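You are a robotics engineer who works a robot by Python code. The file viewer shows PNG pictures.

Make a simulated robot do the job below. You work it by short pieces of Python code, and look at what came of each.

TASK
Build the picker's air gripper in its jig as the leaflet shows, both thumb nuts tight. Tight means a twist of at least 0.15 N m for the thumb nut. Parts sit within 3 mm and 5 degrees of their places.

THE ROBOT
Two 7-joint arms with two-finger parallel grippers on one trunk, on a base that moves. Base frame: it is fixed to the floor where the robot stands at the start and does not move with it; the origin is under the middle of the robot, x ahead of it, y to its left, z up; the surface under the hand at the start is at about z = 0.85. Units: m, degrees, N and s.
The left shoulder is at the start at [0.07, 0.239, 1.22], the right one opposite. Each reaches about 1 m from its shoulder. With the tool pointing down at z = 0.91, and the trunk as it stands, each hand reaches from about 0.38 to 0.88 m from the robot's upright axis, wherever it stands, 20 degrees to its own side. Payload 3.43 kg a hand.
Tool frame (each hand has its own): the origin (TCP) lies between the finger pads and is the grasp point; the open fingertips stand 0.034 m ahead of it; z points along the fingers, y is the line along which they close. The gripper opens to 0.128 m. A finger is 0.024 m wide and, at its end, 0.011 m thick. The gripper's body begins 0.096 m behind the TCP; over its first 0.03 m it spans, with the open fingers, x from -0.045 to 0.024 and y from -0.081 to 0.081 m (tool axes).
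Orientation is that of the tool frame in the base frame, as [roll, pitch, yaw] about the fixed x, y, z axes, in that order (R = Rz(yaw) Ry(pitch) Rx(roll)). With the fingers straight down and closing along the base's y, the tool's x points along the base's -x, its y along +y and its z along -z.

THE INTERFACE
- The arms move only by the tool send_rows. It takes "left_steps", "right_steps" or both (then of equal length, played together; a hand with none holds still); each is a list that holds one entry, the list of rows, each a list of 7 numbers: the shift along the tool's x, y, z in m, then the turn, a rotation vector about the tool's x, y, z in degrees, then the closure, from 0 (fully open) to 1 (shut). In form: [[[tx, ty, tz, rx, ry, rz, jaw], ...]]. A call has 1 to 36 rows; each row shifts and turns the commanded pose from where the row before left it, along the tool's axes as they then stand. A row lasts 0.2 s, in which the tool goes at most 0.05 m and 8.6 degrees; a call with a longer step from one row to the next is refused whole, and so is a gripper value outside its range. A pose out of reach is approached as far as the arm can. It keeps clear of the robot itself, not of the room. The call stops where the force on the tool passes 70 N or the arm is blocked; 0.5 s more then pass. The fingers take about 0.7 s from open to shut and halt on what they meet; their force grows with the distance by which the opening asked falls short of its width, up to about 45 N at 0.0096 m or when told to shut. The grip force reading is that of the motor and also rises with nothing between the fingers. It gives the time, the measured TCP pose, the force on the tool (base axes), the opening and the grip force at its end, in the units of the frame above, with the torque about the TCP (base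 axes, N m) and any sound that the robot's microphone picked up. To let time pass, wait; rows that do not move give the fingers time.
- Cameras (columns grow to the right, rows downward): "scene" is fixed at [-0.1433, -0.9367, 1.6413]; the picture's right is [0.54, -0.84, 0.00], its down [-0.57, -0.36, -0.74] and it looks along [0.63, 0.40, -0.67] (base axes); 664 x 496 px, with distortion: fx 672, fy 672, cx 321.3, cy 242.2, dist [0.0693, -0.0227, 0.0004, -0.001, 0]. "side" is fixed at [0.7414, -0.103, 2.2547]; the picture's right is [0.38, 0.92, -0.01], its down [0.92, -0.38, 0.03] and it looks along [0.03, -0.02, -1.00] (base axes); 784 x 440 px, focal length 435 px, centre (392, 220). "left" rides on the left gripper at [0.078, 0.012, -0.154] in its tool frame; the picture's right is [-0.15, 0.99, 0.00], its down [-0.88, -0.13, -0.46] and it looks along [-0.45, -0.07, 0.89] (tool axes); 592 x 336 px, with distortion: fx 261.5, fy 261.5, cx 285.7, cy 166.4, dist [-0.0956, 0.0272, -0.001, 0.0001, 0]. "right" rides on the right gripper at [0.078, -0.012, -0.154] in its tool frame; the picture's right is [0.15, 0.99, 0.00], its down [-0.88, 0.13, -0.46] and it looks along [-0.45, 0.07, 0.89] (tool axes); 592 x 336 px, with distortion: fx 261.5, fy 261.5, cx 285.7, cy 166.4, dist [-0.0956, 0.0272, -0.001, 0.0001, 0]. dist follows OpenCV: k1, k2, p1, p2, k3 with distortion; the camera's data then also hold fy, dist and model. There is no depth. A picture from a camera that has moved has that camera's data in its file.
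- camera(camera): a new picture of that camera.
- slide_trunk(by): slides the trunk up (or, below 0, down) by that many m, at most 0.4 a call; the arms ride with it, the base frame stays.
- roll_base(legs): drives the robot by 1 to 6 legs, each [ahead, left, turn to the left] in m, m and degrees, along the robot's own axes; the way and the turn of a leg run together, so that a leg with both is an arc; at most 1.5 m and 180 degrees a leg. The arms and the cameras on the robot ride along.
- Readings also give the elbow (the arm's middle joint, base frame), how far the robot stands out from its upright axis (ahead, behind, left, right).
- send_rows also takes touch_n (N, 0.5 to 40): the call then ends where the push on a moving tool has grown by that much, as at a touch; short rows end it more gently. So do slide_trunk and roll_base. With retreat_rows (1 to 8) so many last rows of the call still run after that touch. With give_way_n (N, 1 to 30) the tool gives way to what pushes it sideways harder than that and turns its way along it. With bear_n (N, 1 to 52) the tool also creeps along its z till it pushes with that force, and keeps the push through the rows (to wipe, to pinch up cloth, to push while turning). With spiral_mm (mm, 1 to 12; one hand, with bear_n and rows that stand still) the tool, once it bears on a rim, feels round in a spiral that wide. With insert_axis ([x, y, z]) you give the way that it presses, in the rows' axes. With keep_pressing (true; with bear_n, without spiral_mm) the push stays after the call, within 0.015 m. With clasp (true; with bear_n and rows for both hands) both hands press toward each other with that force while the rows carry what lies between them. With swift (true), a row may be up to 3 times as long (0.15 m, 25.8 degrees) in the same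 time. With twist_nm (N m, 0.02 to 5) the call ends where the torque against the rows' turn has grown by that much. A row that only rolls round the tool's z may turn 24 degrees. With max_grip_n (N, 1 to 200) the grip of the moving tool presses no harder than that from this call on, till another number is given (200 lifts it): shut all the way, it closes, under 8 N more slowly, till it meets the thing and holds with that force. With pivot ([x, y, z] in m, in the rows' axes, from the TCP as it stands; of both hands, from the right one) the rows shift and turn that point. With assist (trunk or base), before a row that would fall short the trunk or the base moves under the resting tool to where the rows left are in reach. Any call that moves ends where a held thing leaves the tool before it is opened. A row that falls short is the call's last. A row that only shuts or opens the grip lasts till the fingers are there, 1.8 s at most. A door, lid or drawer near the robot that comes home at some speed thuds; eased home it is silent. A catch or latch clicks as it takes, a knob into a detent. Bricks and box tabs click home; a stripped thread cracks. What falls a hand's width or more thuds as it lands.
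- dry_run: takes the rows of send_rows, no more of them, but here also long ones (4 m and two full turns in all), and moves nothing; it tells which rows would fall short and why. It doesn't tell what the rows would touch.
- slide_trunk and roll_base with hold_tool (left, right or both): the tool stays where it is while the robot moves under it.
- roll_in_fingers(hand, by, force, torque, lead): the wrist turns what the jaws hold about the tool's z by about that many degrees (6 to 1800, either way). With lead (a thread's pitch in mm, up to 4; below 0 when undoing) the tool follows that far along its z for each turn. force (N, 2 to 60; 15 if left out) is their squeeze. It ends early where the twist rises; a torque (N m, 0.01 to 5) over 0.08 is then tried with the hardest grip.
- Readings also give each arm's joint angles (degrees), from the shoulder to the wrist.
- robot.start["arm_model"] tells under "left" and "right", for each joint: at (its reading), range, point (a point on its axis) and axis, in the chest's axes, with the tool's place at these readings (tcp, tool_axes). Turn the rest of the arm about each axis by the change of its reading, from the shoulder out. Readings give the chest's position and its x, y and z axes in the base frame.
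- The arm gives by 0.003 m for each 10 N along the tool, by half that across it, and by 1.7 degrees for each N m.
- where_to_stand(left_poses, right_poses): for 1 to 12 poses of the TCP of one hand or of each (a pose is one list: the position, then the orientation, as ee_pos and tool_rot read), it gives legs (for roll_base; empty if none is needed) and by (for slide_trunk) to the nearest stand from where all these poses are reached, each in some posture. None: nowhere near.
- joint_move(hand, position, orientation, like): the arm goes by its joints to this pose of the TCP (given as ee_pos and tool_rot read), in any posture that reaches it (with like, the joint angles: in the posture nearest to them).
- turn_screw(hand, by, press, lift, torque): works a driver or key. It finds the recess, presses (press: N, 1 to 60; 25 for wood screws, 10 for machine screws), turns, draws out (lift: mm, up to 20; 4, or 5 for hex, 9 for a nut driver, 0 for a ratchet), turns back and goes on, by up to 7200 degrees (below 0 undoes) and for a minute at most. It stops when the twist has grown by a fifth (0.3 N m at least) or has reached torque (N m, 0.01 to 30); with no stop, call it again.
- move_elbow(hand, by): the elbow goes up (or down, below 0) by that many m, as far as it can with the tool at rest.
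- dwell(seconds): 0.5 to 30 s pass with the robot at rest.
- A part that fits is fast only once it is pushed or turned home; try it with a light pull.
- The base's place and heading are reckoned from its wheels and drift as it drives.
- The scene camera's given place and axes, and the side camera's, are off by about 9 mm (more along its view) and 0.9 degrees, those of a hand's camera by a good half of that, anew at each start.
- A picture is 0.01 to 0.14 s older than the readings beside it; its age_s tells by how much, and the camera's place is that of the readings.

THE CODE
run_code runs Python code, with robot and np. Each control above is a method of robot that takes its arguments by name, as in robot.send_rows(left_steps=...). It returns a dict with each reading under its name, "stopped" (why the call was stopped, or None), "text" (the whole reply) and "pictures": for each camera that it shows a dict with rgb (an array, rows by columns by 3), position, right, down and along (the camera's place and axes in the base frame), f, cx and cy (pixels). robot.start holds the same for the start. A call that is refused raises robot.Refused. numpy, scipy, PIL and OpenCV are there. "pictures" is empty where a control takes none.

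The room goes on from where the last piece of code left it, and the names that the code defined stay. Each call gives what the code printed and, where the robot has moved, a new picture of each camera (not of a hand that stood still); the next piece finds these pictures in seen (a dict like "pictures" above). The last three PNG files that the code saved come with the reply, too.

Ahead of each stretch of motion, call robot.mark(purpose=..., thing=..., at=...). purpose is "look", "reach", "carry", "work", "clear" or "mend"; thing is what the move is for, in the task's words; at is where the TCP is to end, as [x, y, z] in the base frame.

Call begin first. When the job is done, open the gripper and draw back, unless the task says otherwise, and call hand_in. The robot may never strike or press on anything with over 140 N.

Request:
begin()

```text
The code runs in /workdir/runs/start0.
time: 0.0
left_ee_pos: [0.623, 0.1369, 1.158]
left_tool_rot: [-180.0, -0.1, 180.0]
left_force: [-1.0, 0.1, -0.1]
left_ft_torque: [0.01, 0.0, 0.0]
left_finger_gap: 0.128
left_gripper_force: 0.0
left_joint angles: [92.5, 26.3, -65.7, 91.4, 93.0, -115.3, 66.3]
left_elbow: [0.4678, 0.4023, 1.247]
right_ee_pos: [0.4754, -0.3698, 1.1497]
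right_tool_rot: [-179.9, -0.1, -180.0]
right_force: [0.0, -0.4, -0.7]
right_ft_torque: [-0.01, -0.02, 0.04]
right_finger_gap: 0.1281
right_gripper_force: 0.0
right_joint angles: [-21.0, 131.4, 24.0, 118.6, 123.5, -70.4, 39.2]
right_elbow: [0.2016, -0.5523, 1.4848]
trunk travel left (down, up): [-0.7, 0.24]
robot x, y, heading: [-0.0031, 0.0024, 0.1]
stands out: [0.676, 0.299, 0.485, 0.642]
chest position: [0.0048, -0.0013, 1.2192]
chest axes: [[1.0, 0.0, -0.0038], [0.0, 1.0, 0.0008], [0.0038, -0.0008, 1.0]]
at 0 s; pictures: scene, right, left, side
```

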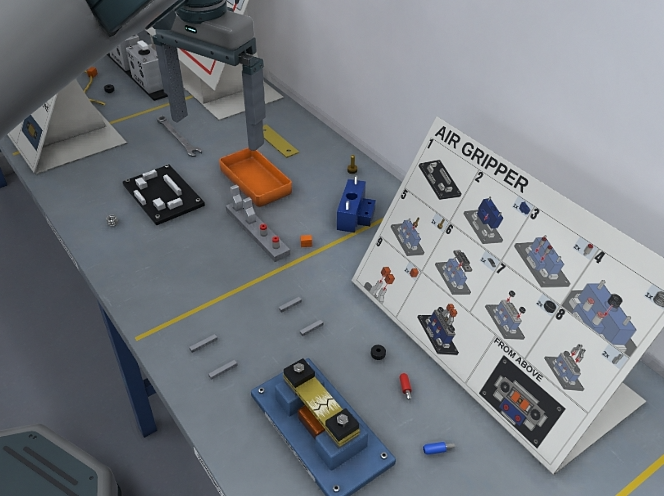

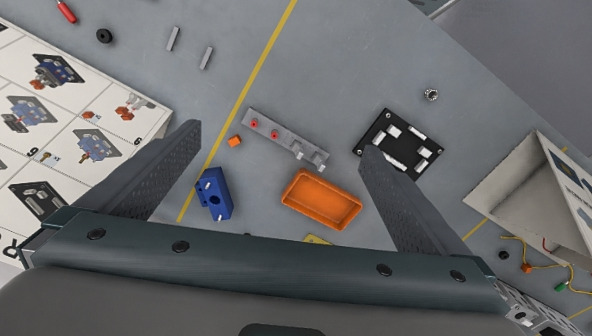

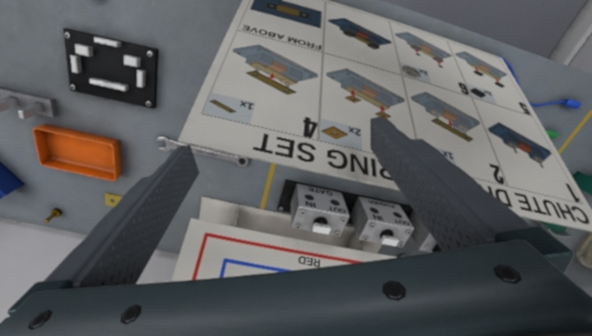

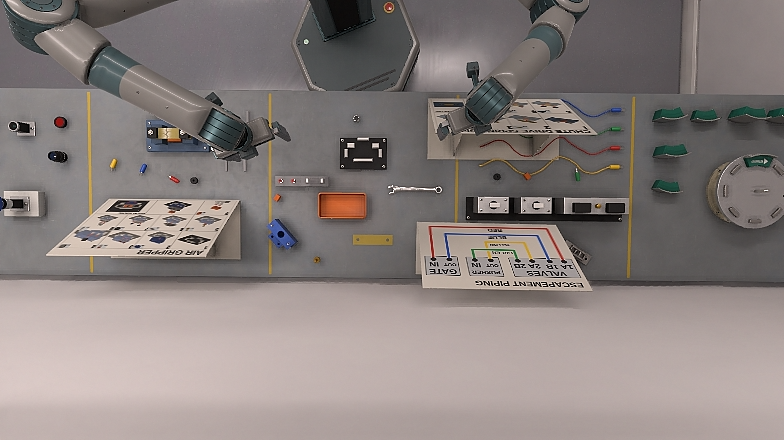

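```python
from PIL import Image
import cv2, json
print(robot.start.keys())
P=robot.start['pictures']
for k,v in P.items():
    print(k,{a:(b if a!='rgb' else b.shape) for a,b in v.items()})
def crop(img,box,s,name):
    im=Image.fromarray(img).crop(box)
    im=im.resize((im.width*s,im.height*s),Image.LANCZOS); im.save(name)
crop(P['scene']['rgb'],(345,110,664,480),4,'a.png')
crop(P['scene']['rgb'],(90,120,400,290),5,'b.png')
crop(P['side']['rgb'],(250,100,470,280),6,'c.png')
print(robot.start['arm_model'])
```

```text
dict_keys(['stopped', 'text', 'time', 'left_ee_pos', 'left_tool_rot', 'left_force', 'left_ft_torque', 'left_finger_gap', 'left_gripper_force', 'left_joint angles', 'left_elbow', 'right_ee_pos', 'right_tool_rot', 'right_force', 'right_ft_torque', 'right_finger_gap', 'right_gripper_force', 'right_joint angles', 'right_elbow', 'trunk travel left (down, up)', 'robot x, y, heading', 'stands out', 'chest position', 'chest axes', 'pictures', 'arm_model'])
scene {'position': array([-0.1433, -0.9367,  1.6413]), 'right': array([ 0.5357, -0.8444,  0.    ]), 'down': array([-0.5669, -0.3596, -0.7411]), 'along': array([ 0.6259,  0.397 , -0.6713]), 'f': 672.0, 'cx': 321.3, 'cy': 242.2, 'fy': 672.0, 'dist': array([ 0.0693, -0.0227,  0.0004, -0.001 ,  0.    ]), 'model': 'radial', 'age_s': 0.109, 'rgb': (496, 664, 3)}
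right {'position': array([ 0.3985, -0.3825,  1.3025]), 'right': array([-0.1471,  0.9892,  0.    ]), 'down': array([0.8809, 0.1309, 0.4546]), 'along': array([ 0.4497,  0.0669, -0.8906]), 'f': 261.5, 'cx': 285.7, 'cy': 166.4, 'fy': 261.5, 'dist': array([-0.0956,  0.0272, -0.001 ,  0.0001,  0.    ]), 'model': 'radial', 'age_s': 0.084, 'rgb': (336, 592, 3)}
left {'position': array([0.5459, 0.1495, 1.312 ]), 'right': array([ 0.1463,  0.9893, -0.0013]), 'down': array([ 0.8815, -0.1298,  0.454 ]), 'along': array([ 0.4489, -0.0676, -0.891 ]), 'f': 261.5, 'cx': 285.7, 'cy': 166.4, 'fy': 261.5, 'dist': array([-0.0956,  0.0272, -0.001 ,  0.0001,  0.    ]), 'model': 'radial', 'age_s': 0.108, 'rgb': (336, 592, 3)}
side {'position': array([ 0.7414, -0.103 ,  2.2547]), 'right': array([ 0.3836,  0.9235, -0.0084]), 'down': array([ 0.9231, -0.3832,  0.0325]), 'along': array([ 0.0268, -0.0202, -0.9994]), 'f': 434.7, 'cx': 392.0, 'cy': 220.0, 'age_s': 0.099, 'rgb': (440, 784, 3)}
{'left': {'at': [92.5, 26.29, -65.69, 91.43, 93.0, -115.27, 66.28], 'range': [[-66.0, 170.0], [-23.0, 147.0], [-147.0, 147.0], [2.0, 144.0], [-164.0, 164.0], [-115.0, 115.0], [-172.0, 172.0]], 'point': [[0.0653, 0.1643, 0.0005], [0.0653, 0.2405, 0.0004], [0.1804, 0.2974, 0.0058], [0.4615, 0.4036, 0.0326], [0.5299, 0.3282, 0.0806], [0.6126, 0.1388, 0.179], [0.6129, 0.1388, 0.124]], 'axis': [[0.0, -1.0, 0.0008], [-0.0475, 0.0008, 0.9989], [-0.8956, -0.4429, -0.0422], [0.2254, -0.3698, -0.9013], [-0.3612, 0.8275, -0.4299], [-0.9154, -0.4025, -0.0057], [-0.0066, 0.0007, 1.0]], 'slides': [False, False, False, False, False, False, False], 'tcp': [0.6141, 0.1386, -0.057], 'tool_axes': [[-1.0, -0.0002, -0.0066], [-0.0002, 1.0, -0.0007], [0.0066, -0.0007, -1.0]]}, 'right': {'at': [-21.02, 131.41, 24.01, 118.63, 123.47, -70.41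, 39.19], 'range': [[-66.0, 170.0], [-23.0, 147.0], [-147.0, 147.0], [2.0, 144.0], [-164.0, 164.0], [-115.0, 115.0], [-172.0, 172.0]], 'point': [[0.0653, -0.1623, 0.0008], [0.0653, -0.2384, 0.0008], [0.0955, -0.3347, 0.0804], [0.1973, -0.5507, 0.2647], [0.298, -0.5038, 0.2462], [0.4655, -0.3676, 0.1704], [0.4659, -0.3676, 0.1154]], 'axis': [[0.0, -1.0, 0.0008], [-0.9348, 0.0003, 0.3551], [0.2348, -0.7495, 0.619], [-0.1372, 0.6049, 0.7844], [0.7322, 0.5953, -0.331], [0.6322, -0.7748, 0.005], [0.0067, -0.001, -1.0]], 'slides': [False, False, False, False, False, False, False], 'tcp': [0.4671, -0.3678, -0.0656], 'tool_axes': [[-1.0, -0.0004, -0.0067], [-0.0004, 1.0, -0.001], [0.0067, -0.001, -1.0]]}}
at 0 s; pictures: a.png, b.png, c.png
```

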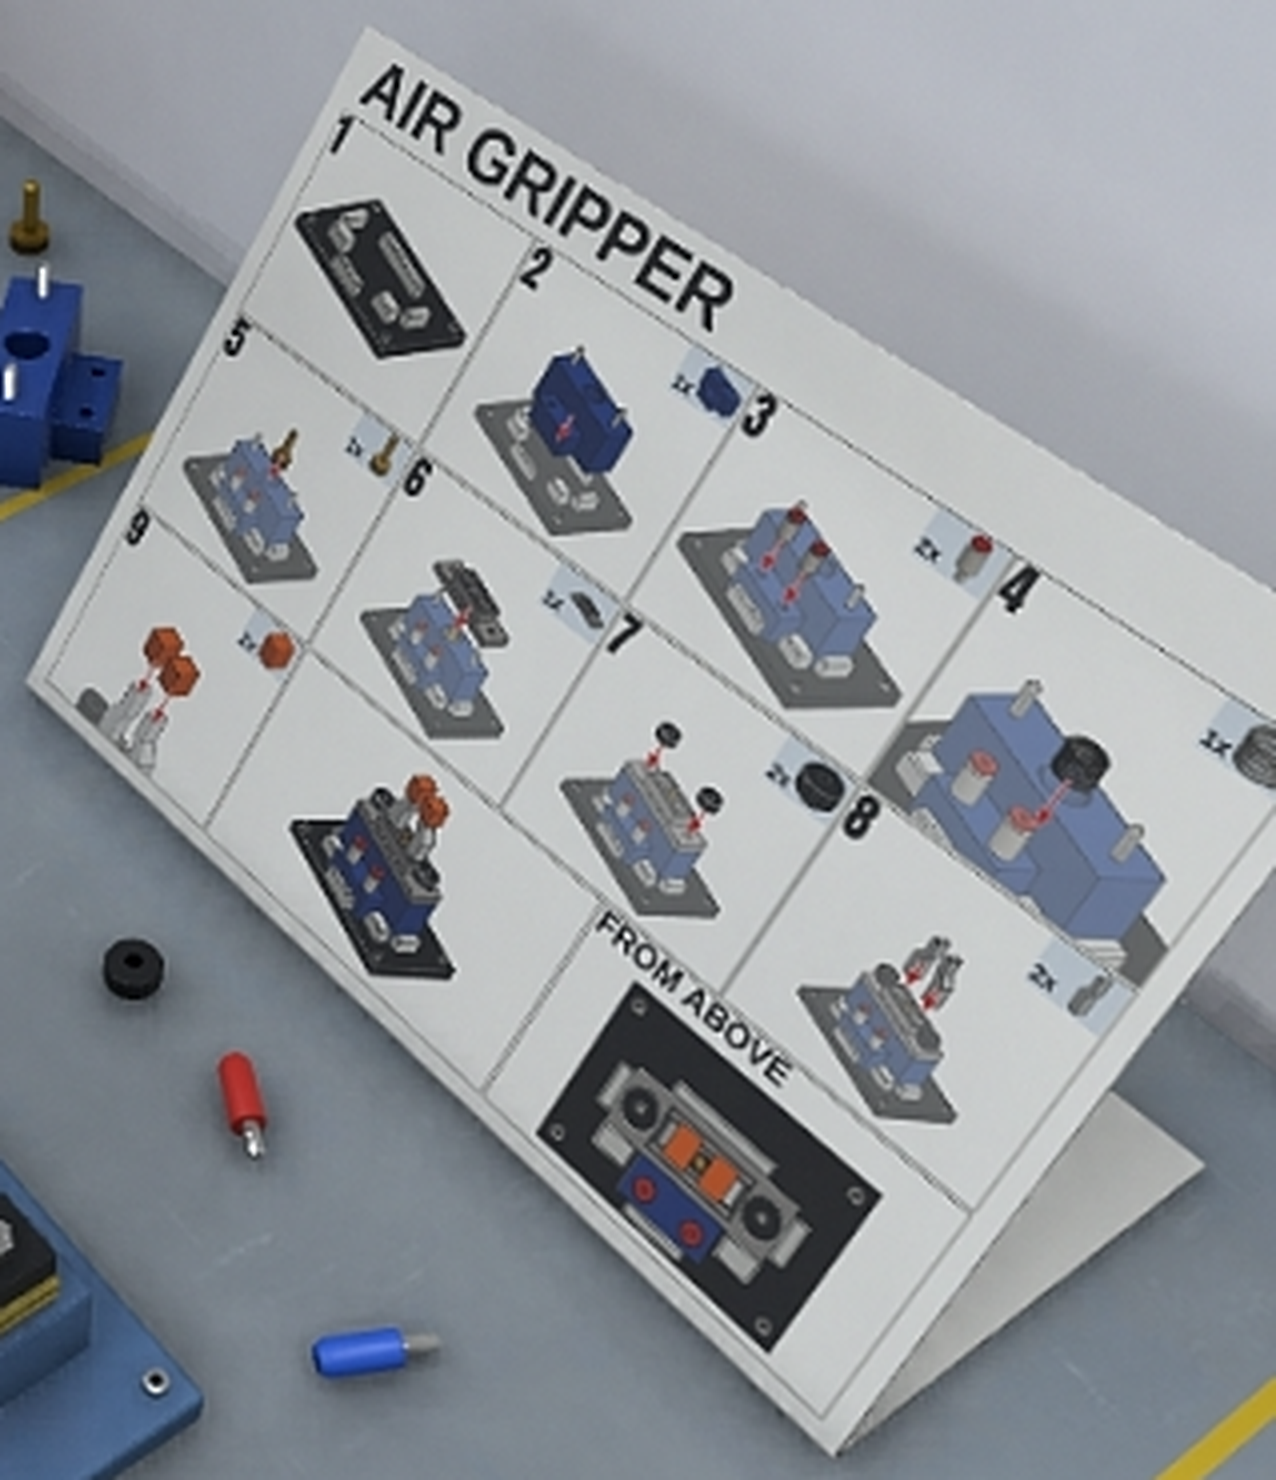

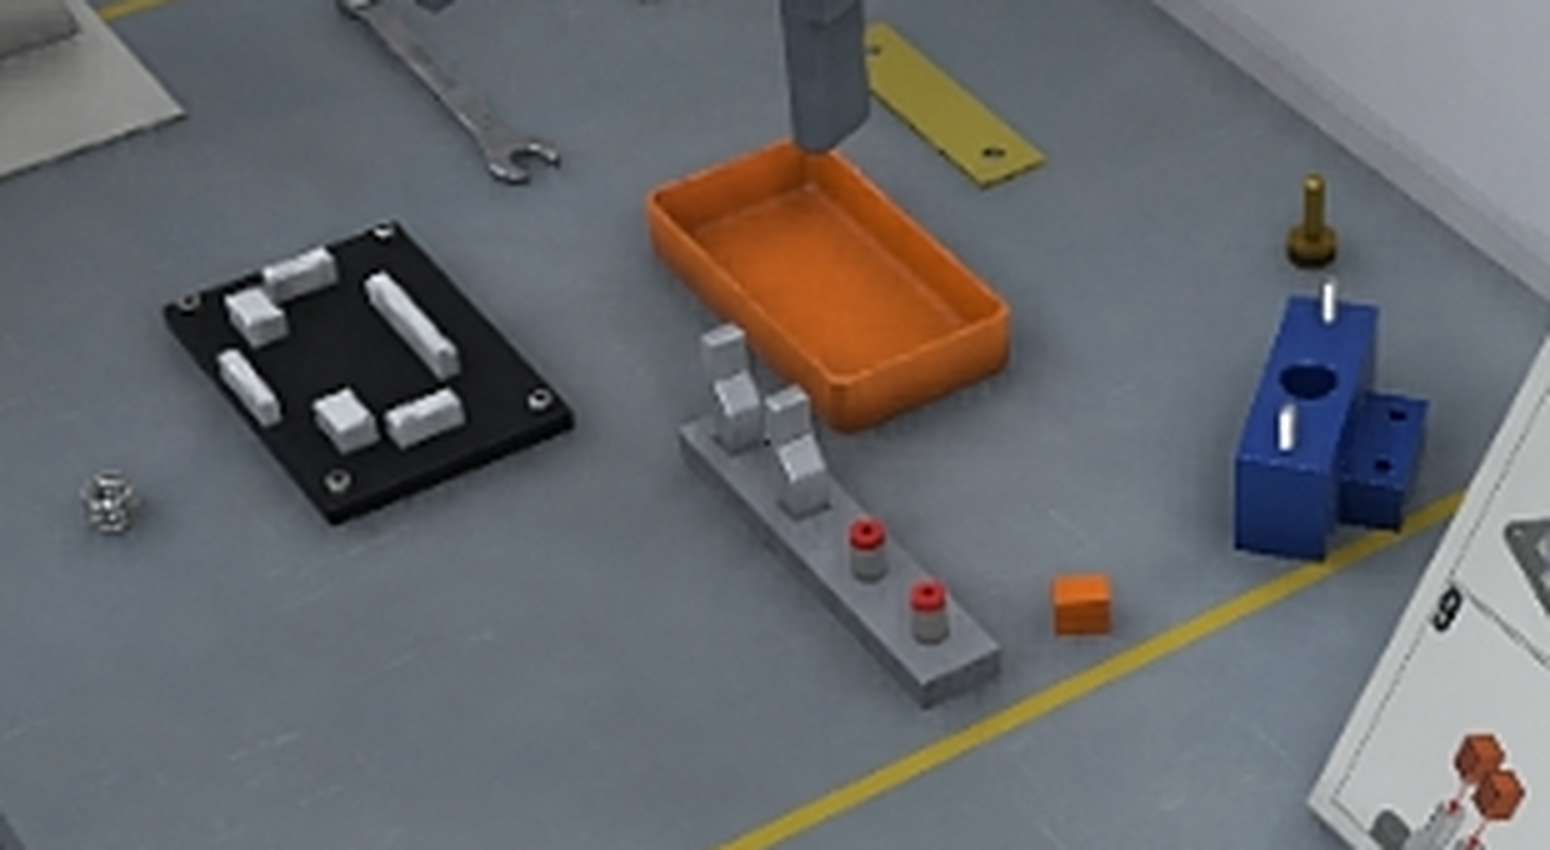

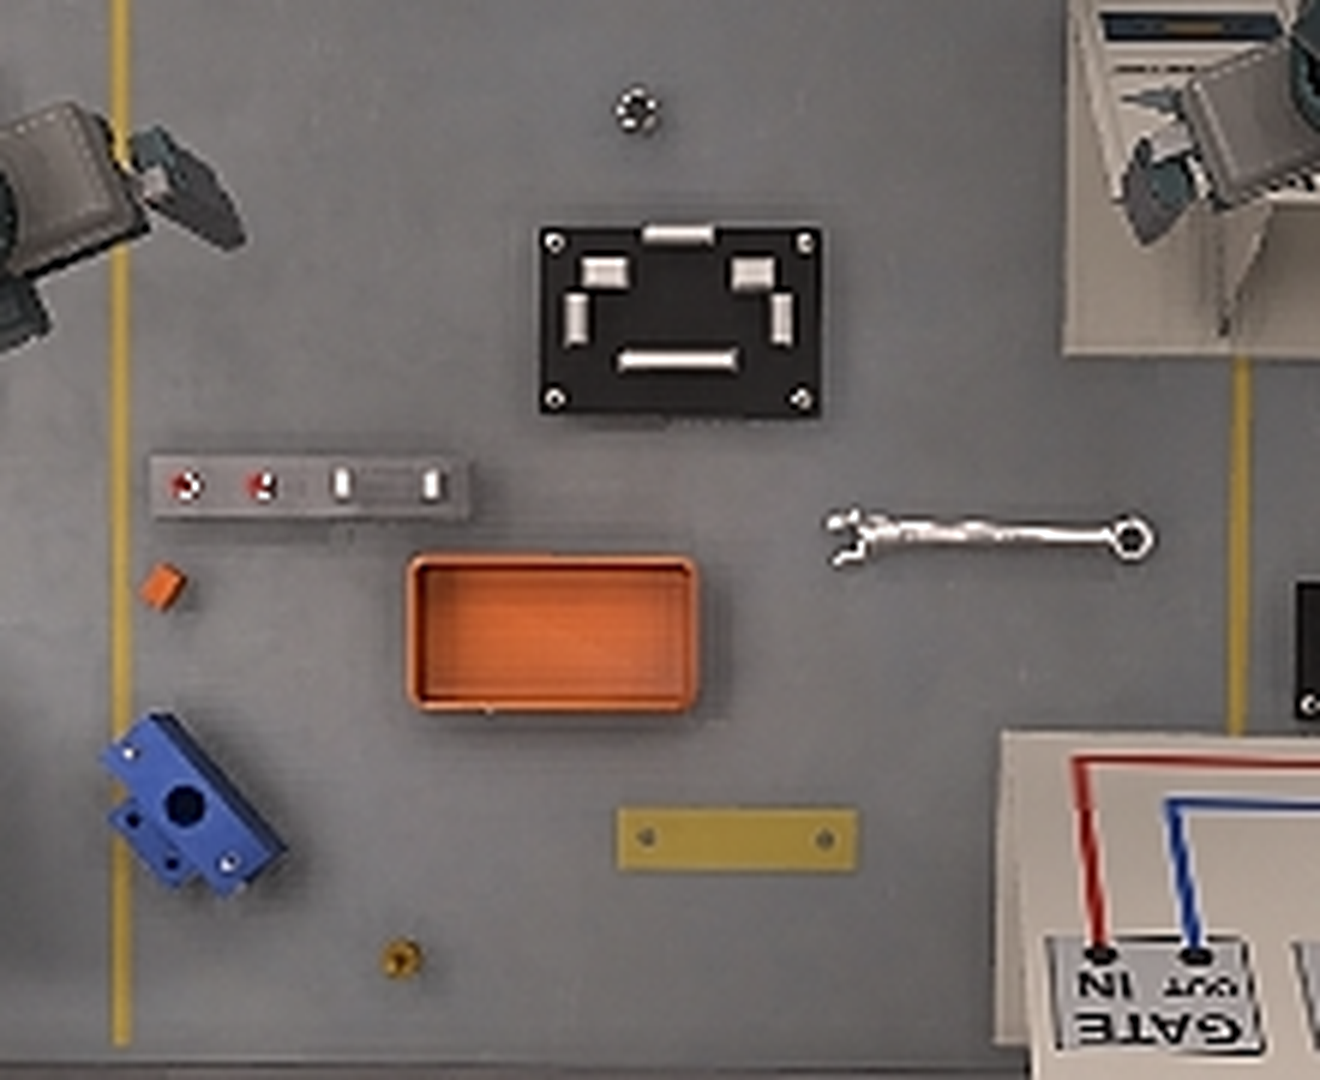

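```python
def grab(cam,n=8):
    ims=[];p=None
    for i in range(n):
        p=robot.camera(camera=cam)['pictures'][cam]
        ims.append(p['rgb'].astype(np.float32))
    q=dict(p); q['rgb']=np.clip(np.mean(ims,0)+.5,0,255).astype(np.uint8)
    return q
S0={c:grab(c,12) for c in ['scene','side','left','right']}
crop(S0['side']['rgb'],(410,80,700,310),5,'a.png')
crop(S0['side']['rgb'],(0,80,290,290),5,'b.png')
src=np.float32([[436,117],[700,283],[554,474],[352,281]])
# find leaflet quad
img=S0['scene']['rgb']
src=np.float32([[436.5,117],[690,276],[554,474],[352,281]])
dst=np.float32([[0,0],[1500,0],[1500,1100],[0,1100]])
H=cv2.getPerspectiveTransform(src,dst)
Image.fromarray(cv2.warpPerspective(img,H,(1500,1100),flags=cv2.INTER_CUBIC)).save('c.png')
```

```text
at 0 s; pictures: a.png, b.png, c.png
```

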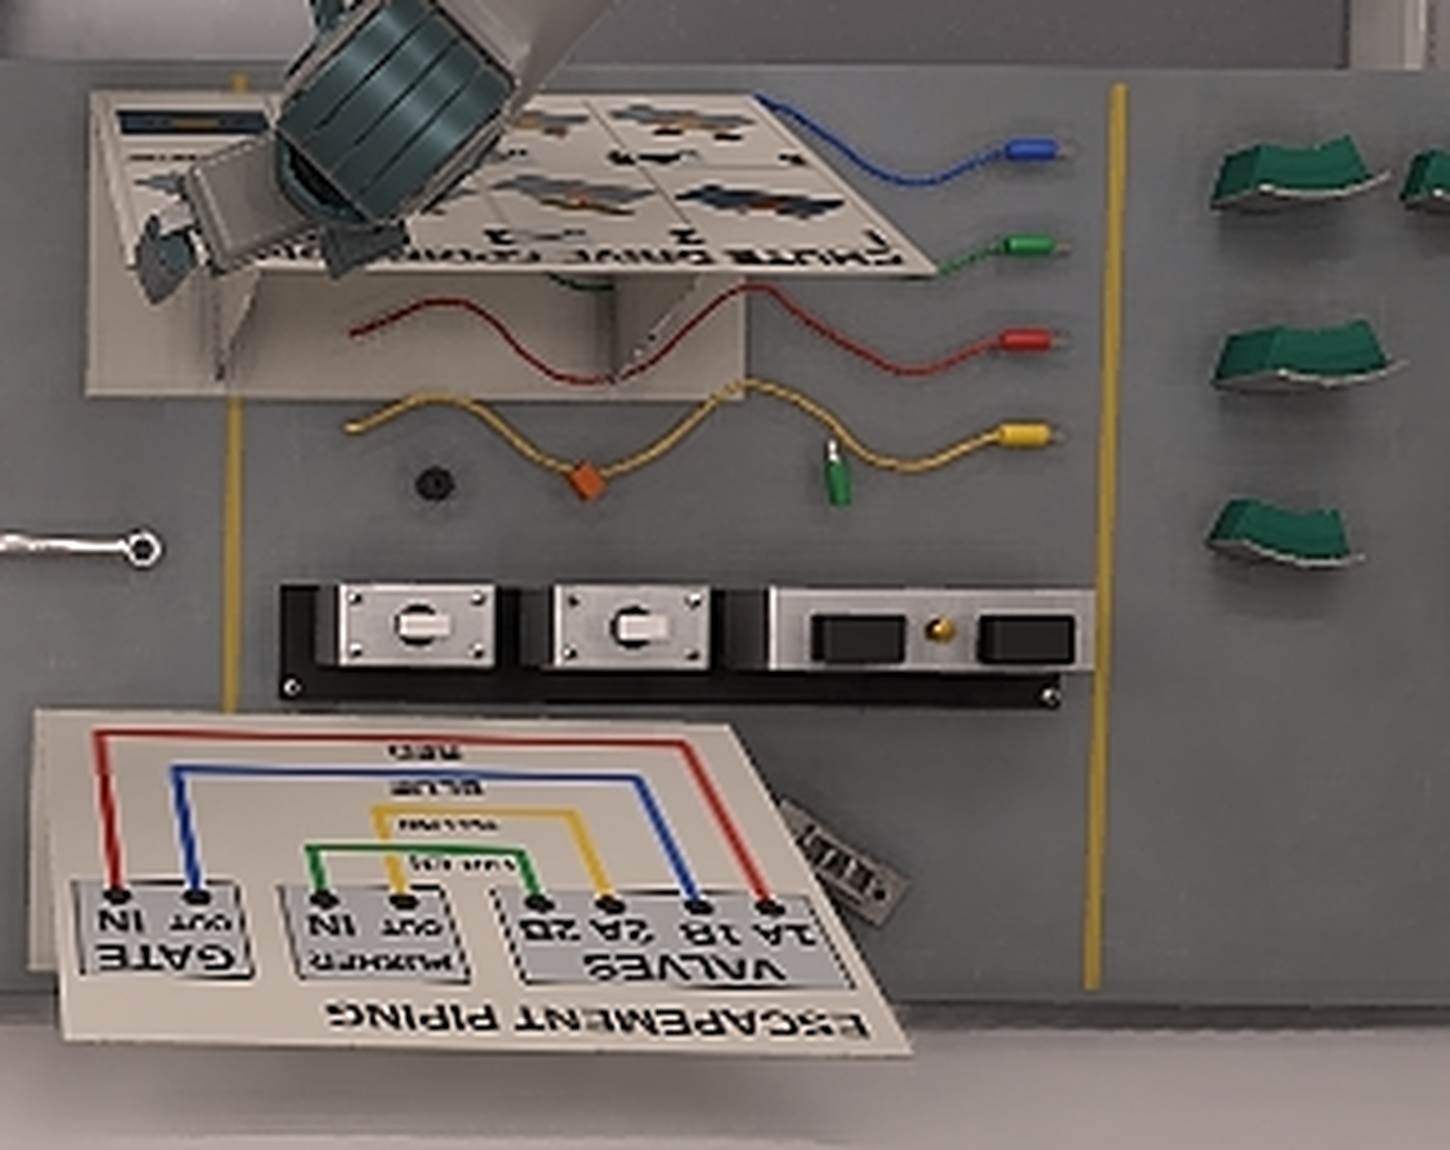

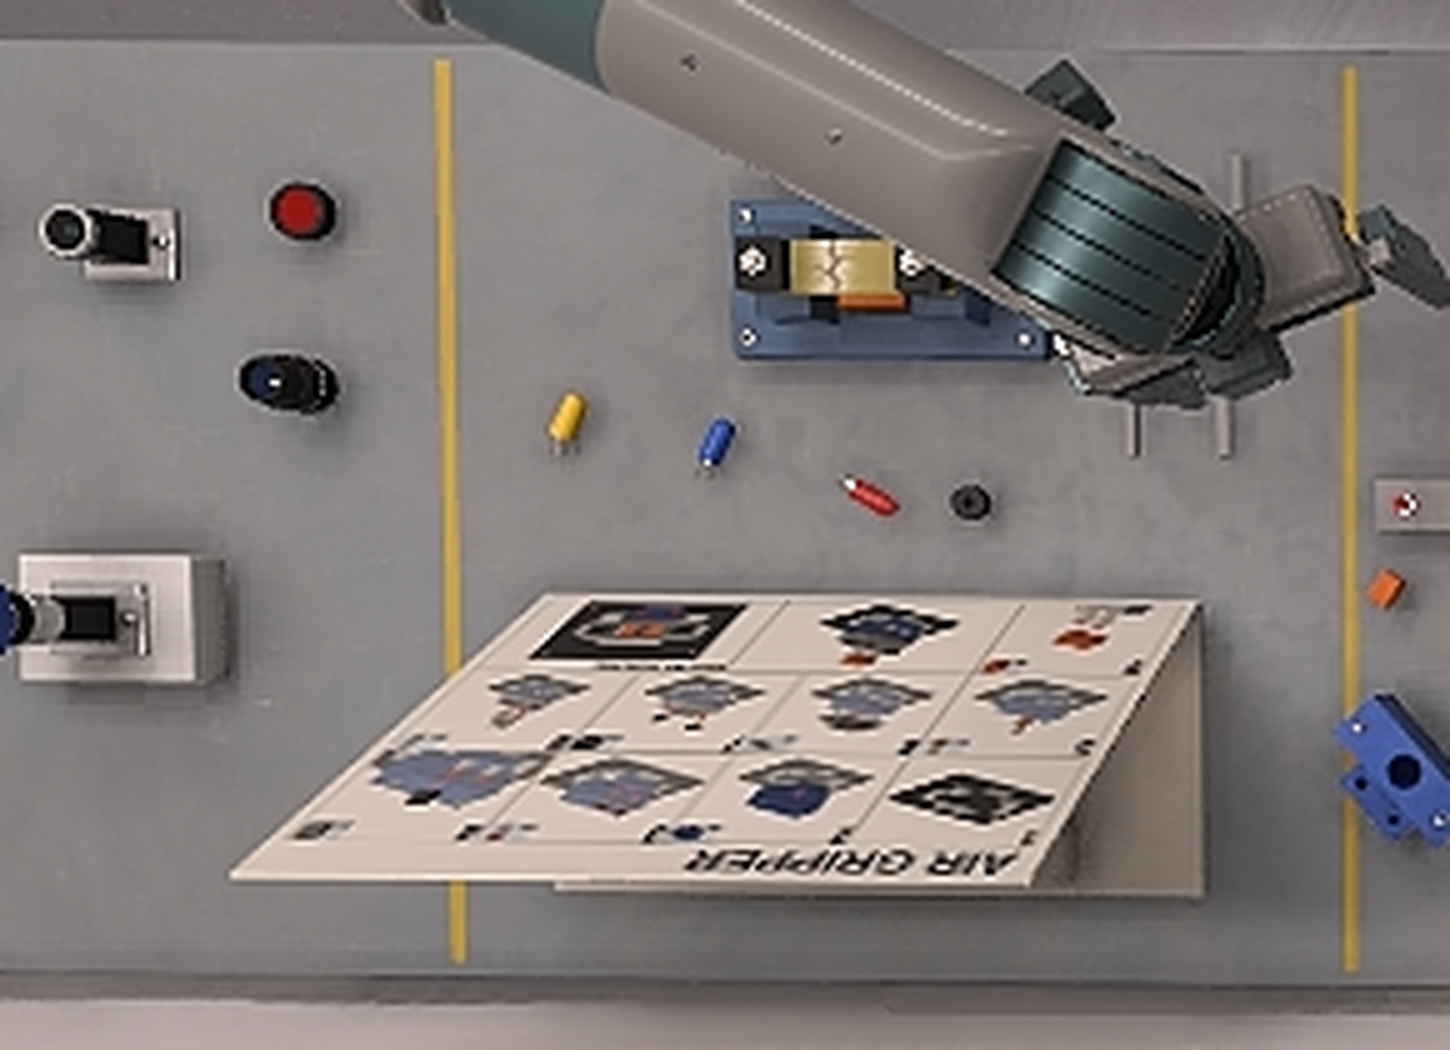

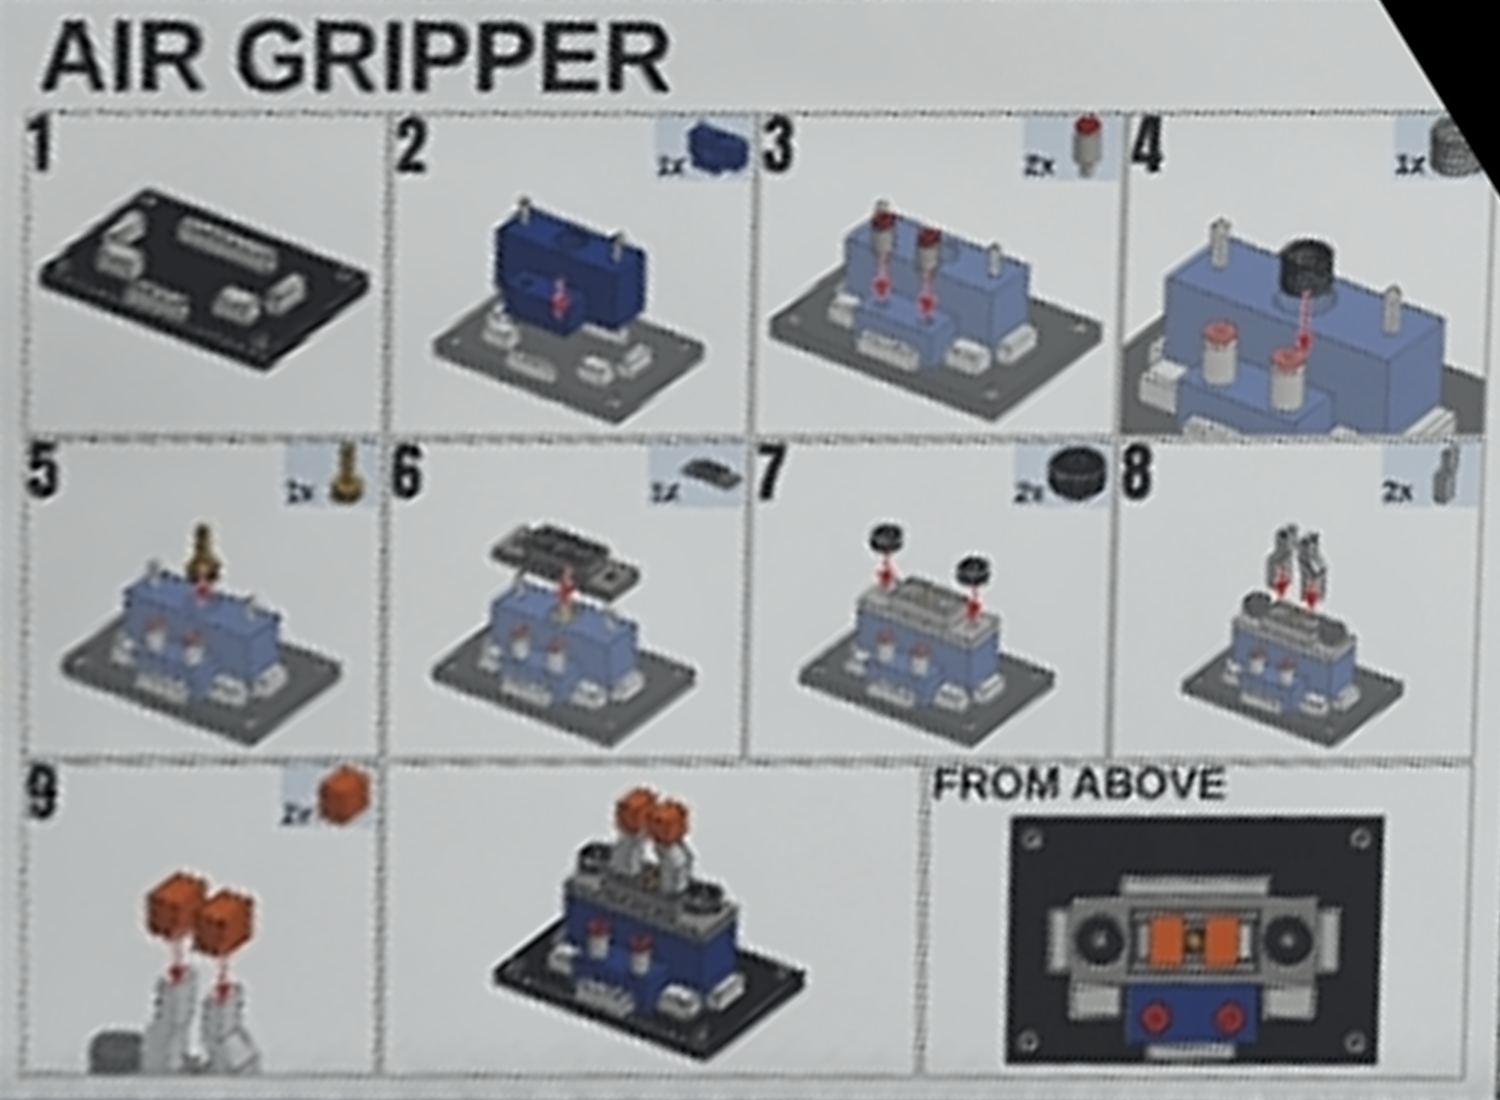

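```python
from scipy.spatial.transform import Rotation as Rot
from scipy.optimize import least_squares
np.set_printoptions(precision=4,suppress=True,linewidth=150)
def Kof(c): return np.array([[c['f'],0,c['cx']],[0,c.get('fy',c['f']),c['cy']],[0,0,1.]])
def Dof(c): return np.array(c.get('dist',np.zeros(5)),float)
def Rc(c):
    M=np.array([c['right'],c['down'],c['along']],float).T
    u,s,vt=np.linalg.svd(M); return u@vt
def ray(c,uv):
    p=cv2.undistortPointsIter(np.array([[uv]],float),Kof(c),Dof(c),None,None,(cv2.TERM_CRITERIA_COUNT|cv2.TERM_CRITERIA_EPS,50,1e-9))[0,0]
    d=Rc(c)@np.array([p[0],p[1],1.]); return np.array(c['position'],float),d/np.linalg.norm(d)
def onz(c,uv,z):
    o,d=ray(c,uv); return o+d*(z-o[2])/d[2]
def proj(c,X):
    X=np.atleast_2d(np.array(X,float)); Y=(X-np.array(c['position']))@Rc(c)
    p,_=cv2.projectPoints(Y,np.zeros(3),np.zeros(3),Kof(c),Dof(c)); return p[:,0,:]
def tri(obs):
    A=np.zeros((3,3));b=np.zeros(3);rs=[]
    for c,uv in obs:
        o,d=ray(c,uv);M=np.eye(3)-np.outer(d,d);A+=M;b+=M@o;rs.append((o,M))
    X=np.linalg.solve(A,b); return X,[float(np.linalg.norm(M@(X-o))) for o,M in rs]
sd=S0['side'];sc=S0['scene']
pts={'jig':(363.5,153.5),'spring':(356,118.5),'fit1':(281,181),'fit2':(293.7,181),'jaw1':(307,180.8),'jaw2':(322,180.8),'pad1':(277,197.7),'body':(281,234),'piston':(317,260),
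'nut1':(194,180.4),'nut2':(497,176.7),'pad2':(527.6,176.2),'cover':(578,251),'tray':(342,205.5),'tabfront':(392,91),'tabfront2':(100,89),'tabback':(392,278),
'leafL1':(428,99),'leafL2':(428,159),'leafL3':(559,160),'leafL4':(561,99),'esc1':(417,222),'esc2':(556,225),'valve1':(466,197),'valve2':(622,221),'air1':(240,200),'air2':(109,199),'air3':(240,259)}
for k,v in pts.items(): print(k,onz(sd,v,0.86))
print(tri([(sd,(356,118.5)),(sc,(112,220))]))
print(tri([(sd,(194,180.4)),(sc,(378.5,351))]))
print(tri([(sd,(497,176.7)),(sc,(108.5,88))]))
print('esc top',tri([(sd,(423,287.5)),(sc,(250,-30))]))
print('air top',tri([(sd,(206,257)),(sc,(436.5,117))]))
crop(S0['scene']['rgb'],(0,0,300,200),5,'a.png')
crop(S0['right']['rgb'],(150,60,470,270),5,'b.png')
crop(S0['left']['rgb'],(0,0,300,240),5,'c.png')
```

```text
jig [ 0.5475 -0.1338  0.86  ]
spring [ 0.4358 -0.113   0.86  ]
fit1 [ 0.5267 -0.4121  0.86  ]
fit2 [ 0.5424 -0.3744  0.86  ]
jaw1 [ 0.5582 -0.3347  0.86  ]
jaw2 [ 0.5767 -0.2902  0.86  ]
pad1 [ 0.571  -0.4449  0.86  ]
body [ 0.6834 -0.4787  0.86  ]
piston [ 0.8053 -0.4041  0.86  ]
nut1 [ 0.4173 -0.67    0.86  ]
nut2 [0.7796 0.2316 0.86  ]
pad2 [0.8156 0.3222 0.86  ]
cover [1.0993 0.3814 0.86  ]
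tray [ 0.6743 -0.2616  0.86  ]
tabfront [0.3998 0.0262 0.86  ]
tabfront2 [ 0.0339 -0.8327  0.86  ]
tabback [ 0.9516 -0.203   0.86  ]
leafL1 [0.4672 0.1222 0.86  ]
leafL2 [0.6429 0.0497 0.86  ]
leafL3 [0.8062 0.4335 0.86  ]
leafL4 [0.6297 0.5111 0.86  ]
esc1 [ 0.8155 -0.0596  0.86  ]
esc2 [0.9949 0.3476 0.86  ]
valve1 [0.8016 0.1158 0.86  ]
valve2 [1.0636 0.5466 0.86  ]
air1 [ 0.532  -0.5579  0.86  ]
air2 [ 0.3666 -0.9476  0.86  ]
air3 [ 0.707  -0.6329  0.86  ]
(array([ 0.4377, -0.1162,  0.8525]), [0.004629755988359798, 0.004629755988359738])
(array([ 0.4214, -0.6715,  0.8661]), [0.0047265507562490846, 0.0047265507562487714])
(array([0.7802, 0.2337, 0.8496]), [0.00046961993839107703, 0.0004696199383912184])
esc top (array([ 0.948 , -0.1022,  1.1384]), [0.021950865616565562, 0.021950865616565455])
air top (array([ 0.6738, -0.6191,  1.111 ]), [0.0002130145428966459, 0.00021301454289664545])
at 0 s; pictures: a.png, b.png, c.png
```

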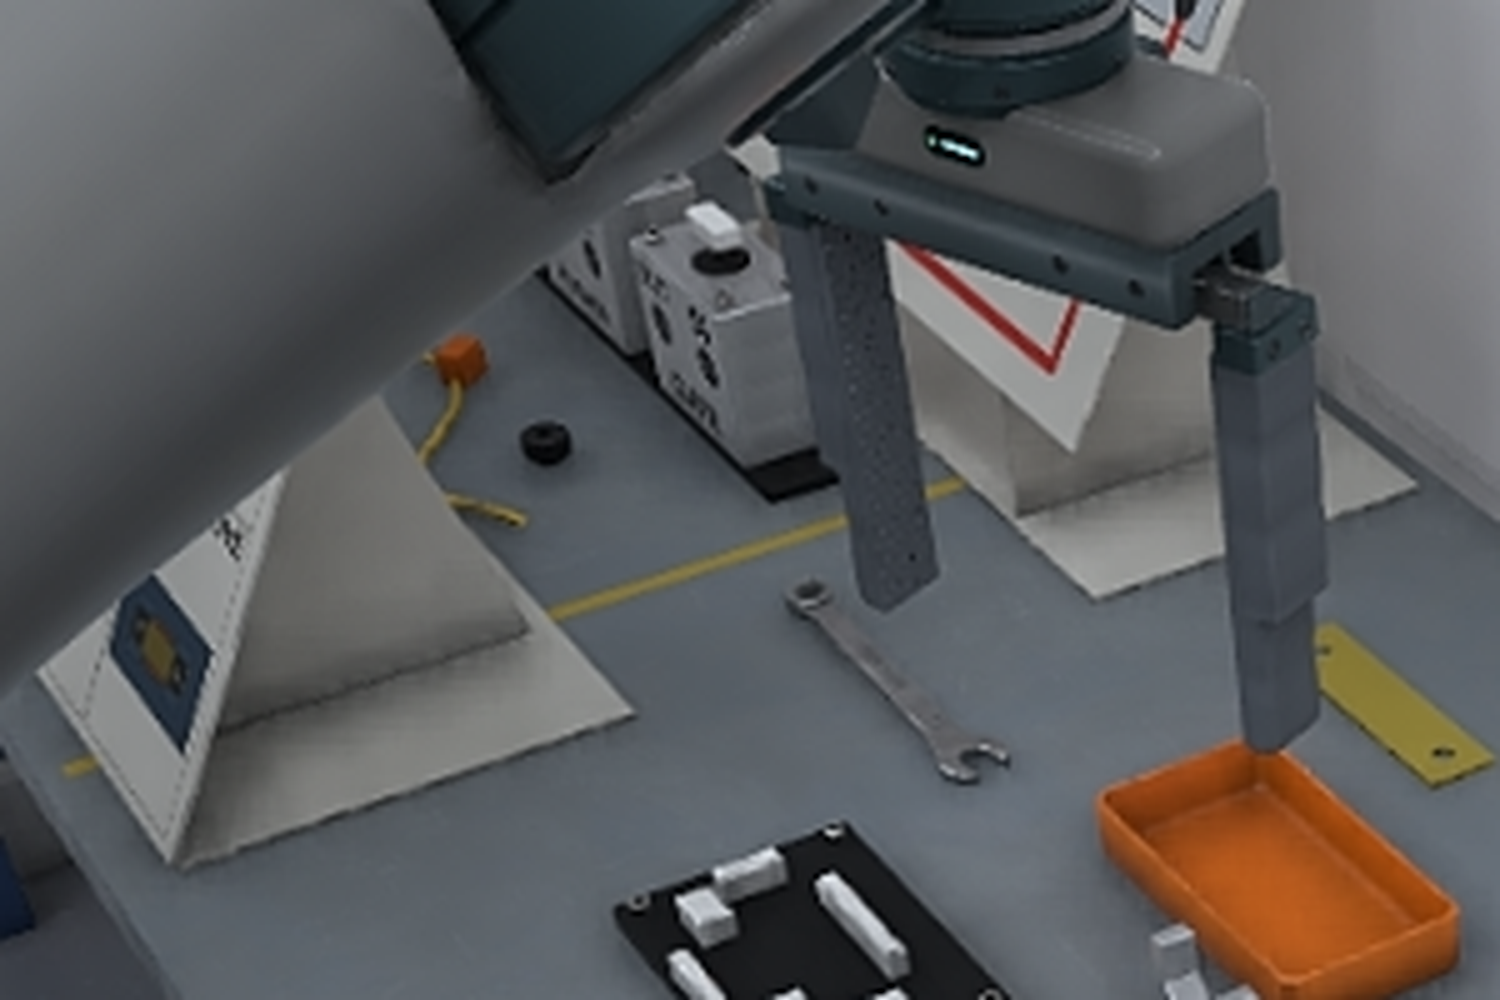

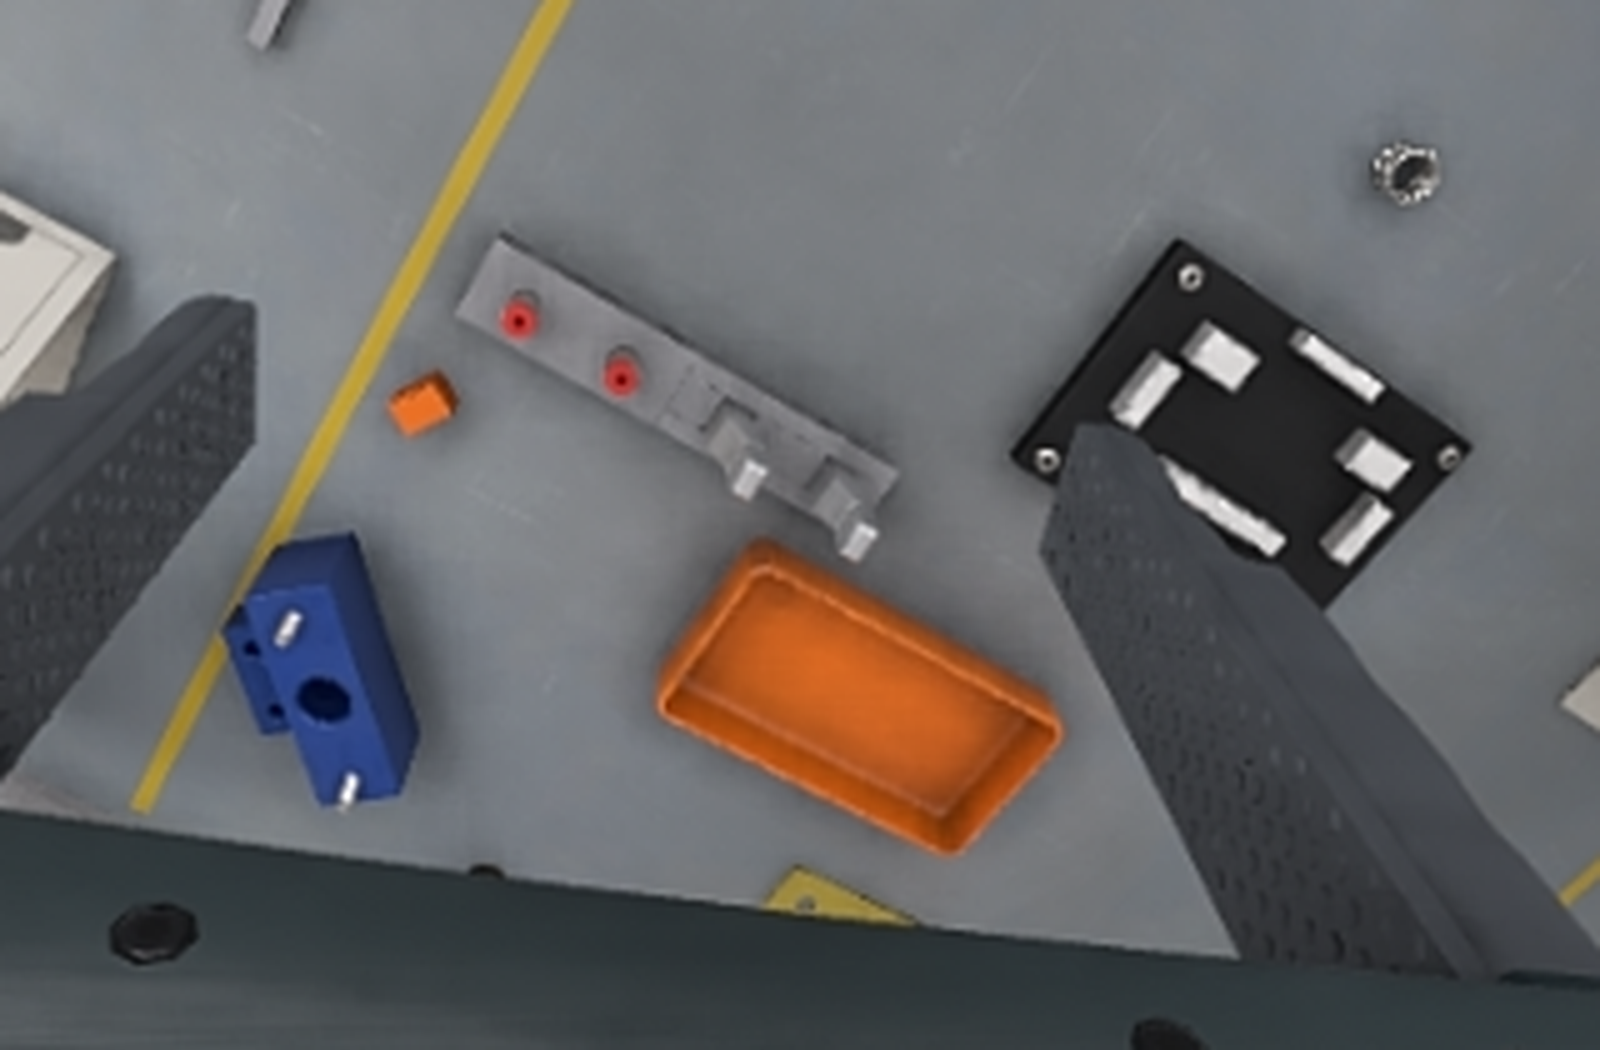

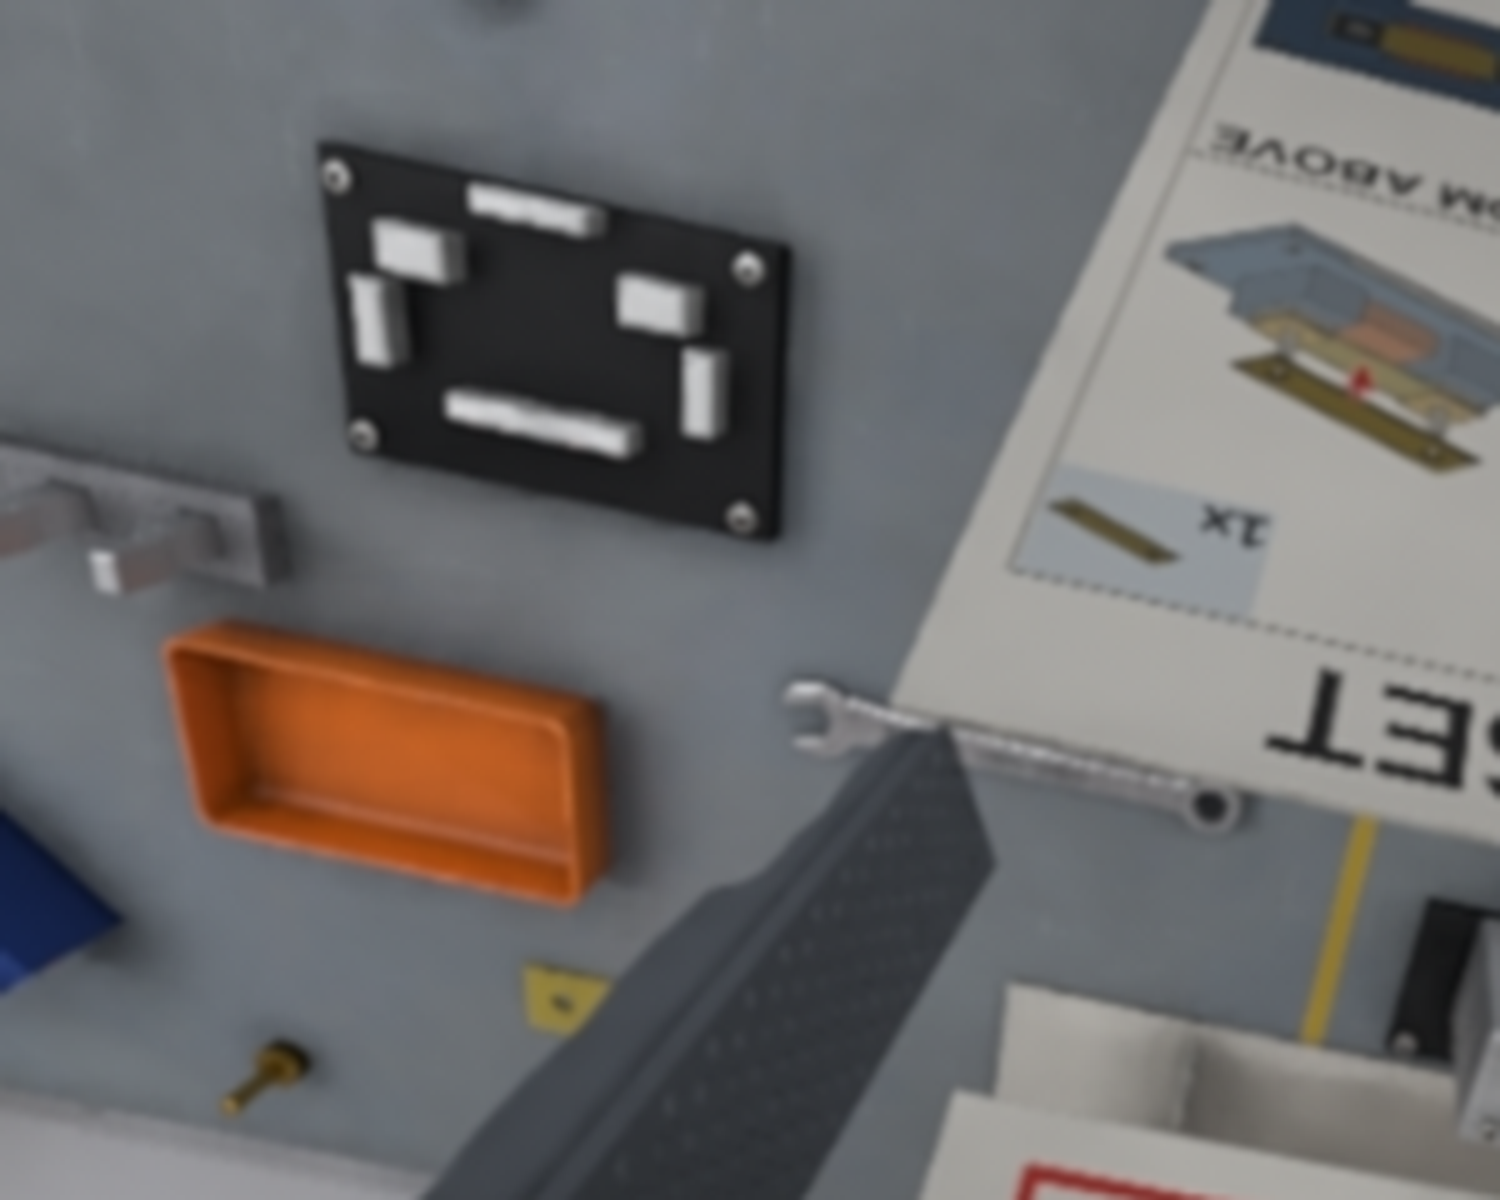

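```python
from PIL import ImageDraw
def Rrpy(r): return Rot.from_euler('xyz',r,degrees=True).as_matrix()
def show(c,box,s,name,pts=None,lines=None,grid=0,gamma=1.0):
    x0,y0,x1,y1=box
    img=c['rgb'] if isinstance(c,dict) else c
    if gamma!=1: img=(255*(img/255.)**gamma).astype(np.uint8)
    M=np.array([[s,0,(-x0+.5)*s-.5],[0,s,(-y0+.5)*s-.5]],float)
    big=cv2.warpAffine(img,M,(int((x1-x0)*s),int((y1-y0)*s)),flags=cv2.INTER_CUBIC)
    im=Image.fromarray(big);d=ImageDraw.Draw(im)
    T=lambda p:((p[0]-x0+.5)*s-.5,(p[1]-y0+.5)*s-.5)
    if grid:
        for x in range((x0//grid+1)*grid,x1,grid):
            X=T((x,0))[0]; d.line([(X,0),(X,12)],fill=(255,255,0)); d.text((X+2,12),str(x),fill=(255,255,0))
            for y in range((y0//grid+1)*grid,y1,grid):
                Y=T((0,y))[1]; d.ellipse([X-1,Y-1,X+1,Y+1],fill=(255,255,0))
        for y in range((y0//grid+1)*grid,y1,grid):
            Y=T((0,y))[1]; d.line([(0,Y),(12,Y)],fill=(255,255,0)); d.text((14,Y-5),str(y),fill=(255,255,0))
    if pts is not None:
        for p in pts:
            X,Y=T(p); d.line([(X-5,Y),(X+5,Y)],fill=(0,255,0)); d.line([(X,Y-5),(X,Y+5)],fill=(0,255,0))
    if lines is not None:
        for L in lines: d.line([T(p) for p in L],fill=(0,255,0))
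    if name: im.save(name)
    return im
st=robot.start
for h,n in (('right','a.png'),('left','b.png')):
    R=Rrpy(st[h+'_tool_rot']);p=np.array(st[h+'_ee_pos']);c=S0[h]
    print(h,R.T@(c['position']-p),'\n',R.T@Rc(c))
    L=[]
    for sg in(-1,1):
        q=np.array([[.012,sg*.064,-.09],[.012,sg*.064,-.03],[.012,sg*.064,.034],[-.012,sg*.064,.034],[-.012,sg*.064,-.03],[-.012,sg*.064,-.09]])
        L.append(proj(c,p+q@R.T))
        q=np.array([[.012,sg*.064,.034],[.012,sg*.075,.034],[.012,sg*.075,0]])
        L.append(proj(c,p+q@R.T))
    show(c,(0,80,592,336),3,n,lines=L,grid=20,gamma=.7)
```

```text
right [ 0.0772 -0.013  -0.1526] 
 [[ 0.1471 -0.8802 -0.4513]
 [ 0.9891  0.1302  0.0684]
 [-0.0015 -0.4564  0.8898]]
left [ 0.0774  0.0126 -0.1539] 
 [[-0.1463 -0.8807 -0.4505]
 [ 0.9892 -0.1298 -0.0676]
 [ 0.0011 -0.4555  0.8902]]
at 0 s; pictures: a.png, b.png
```

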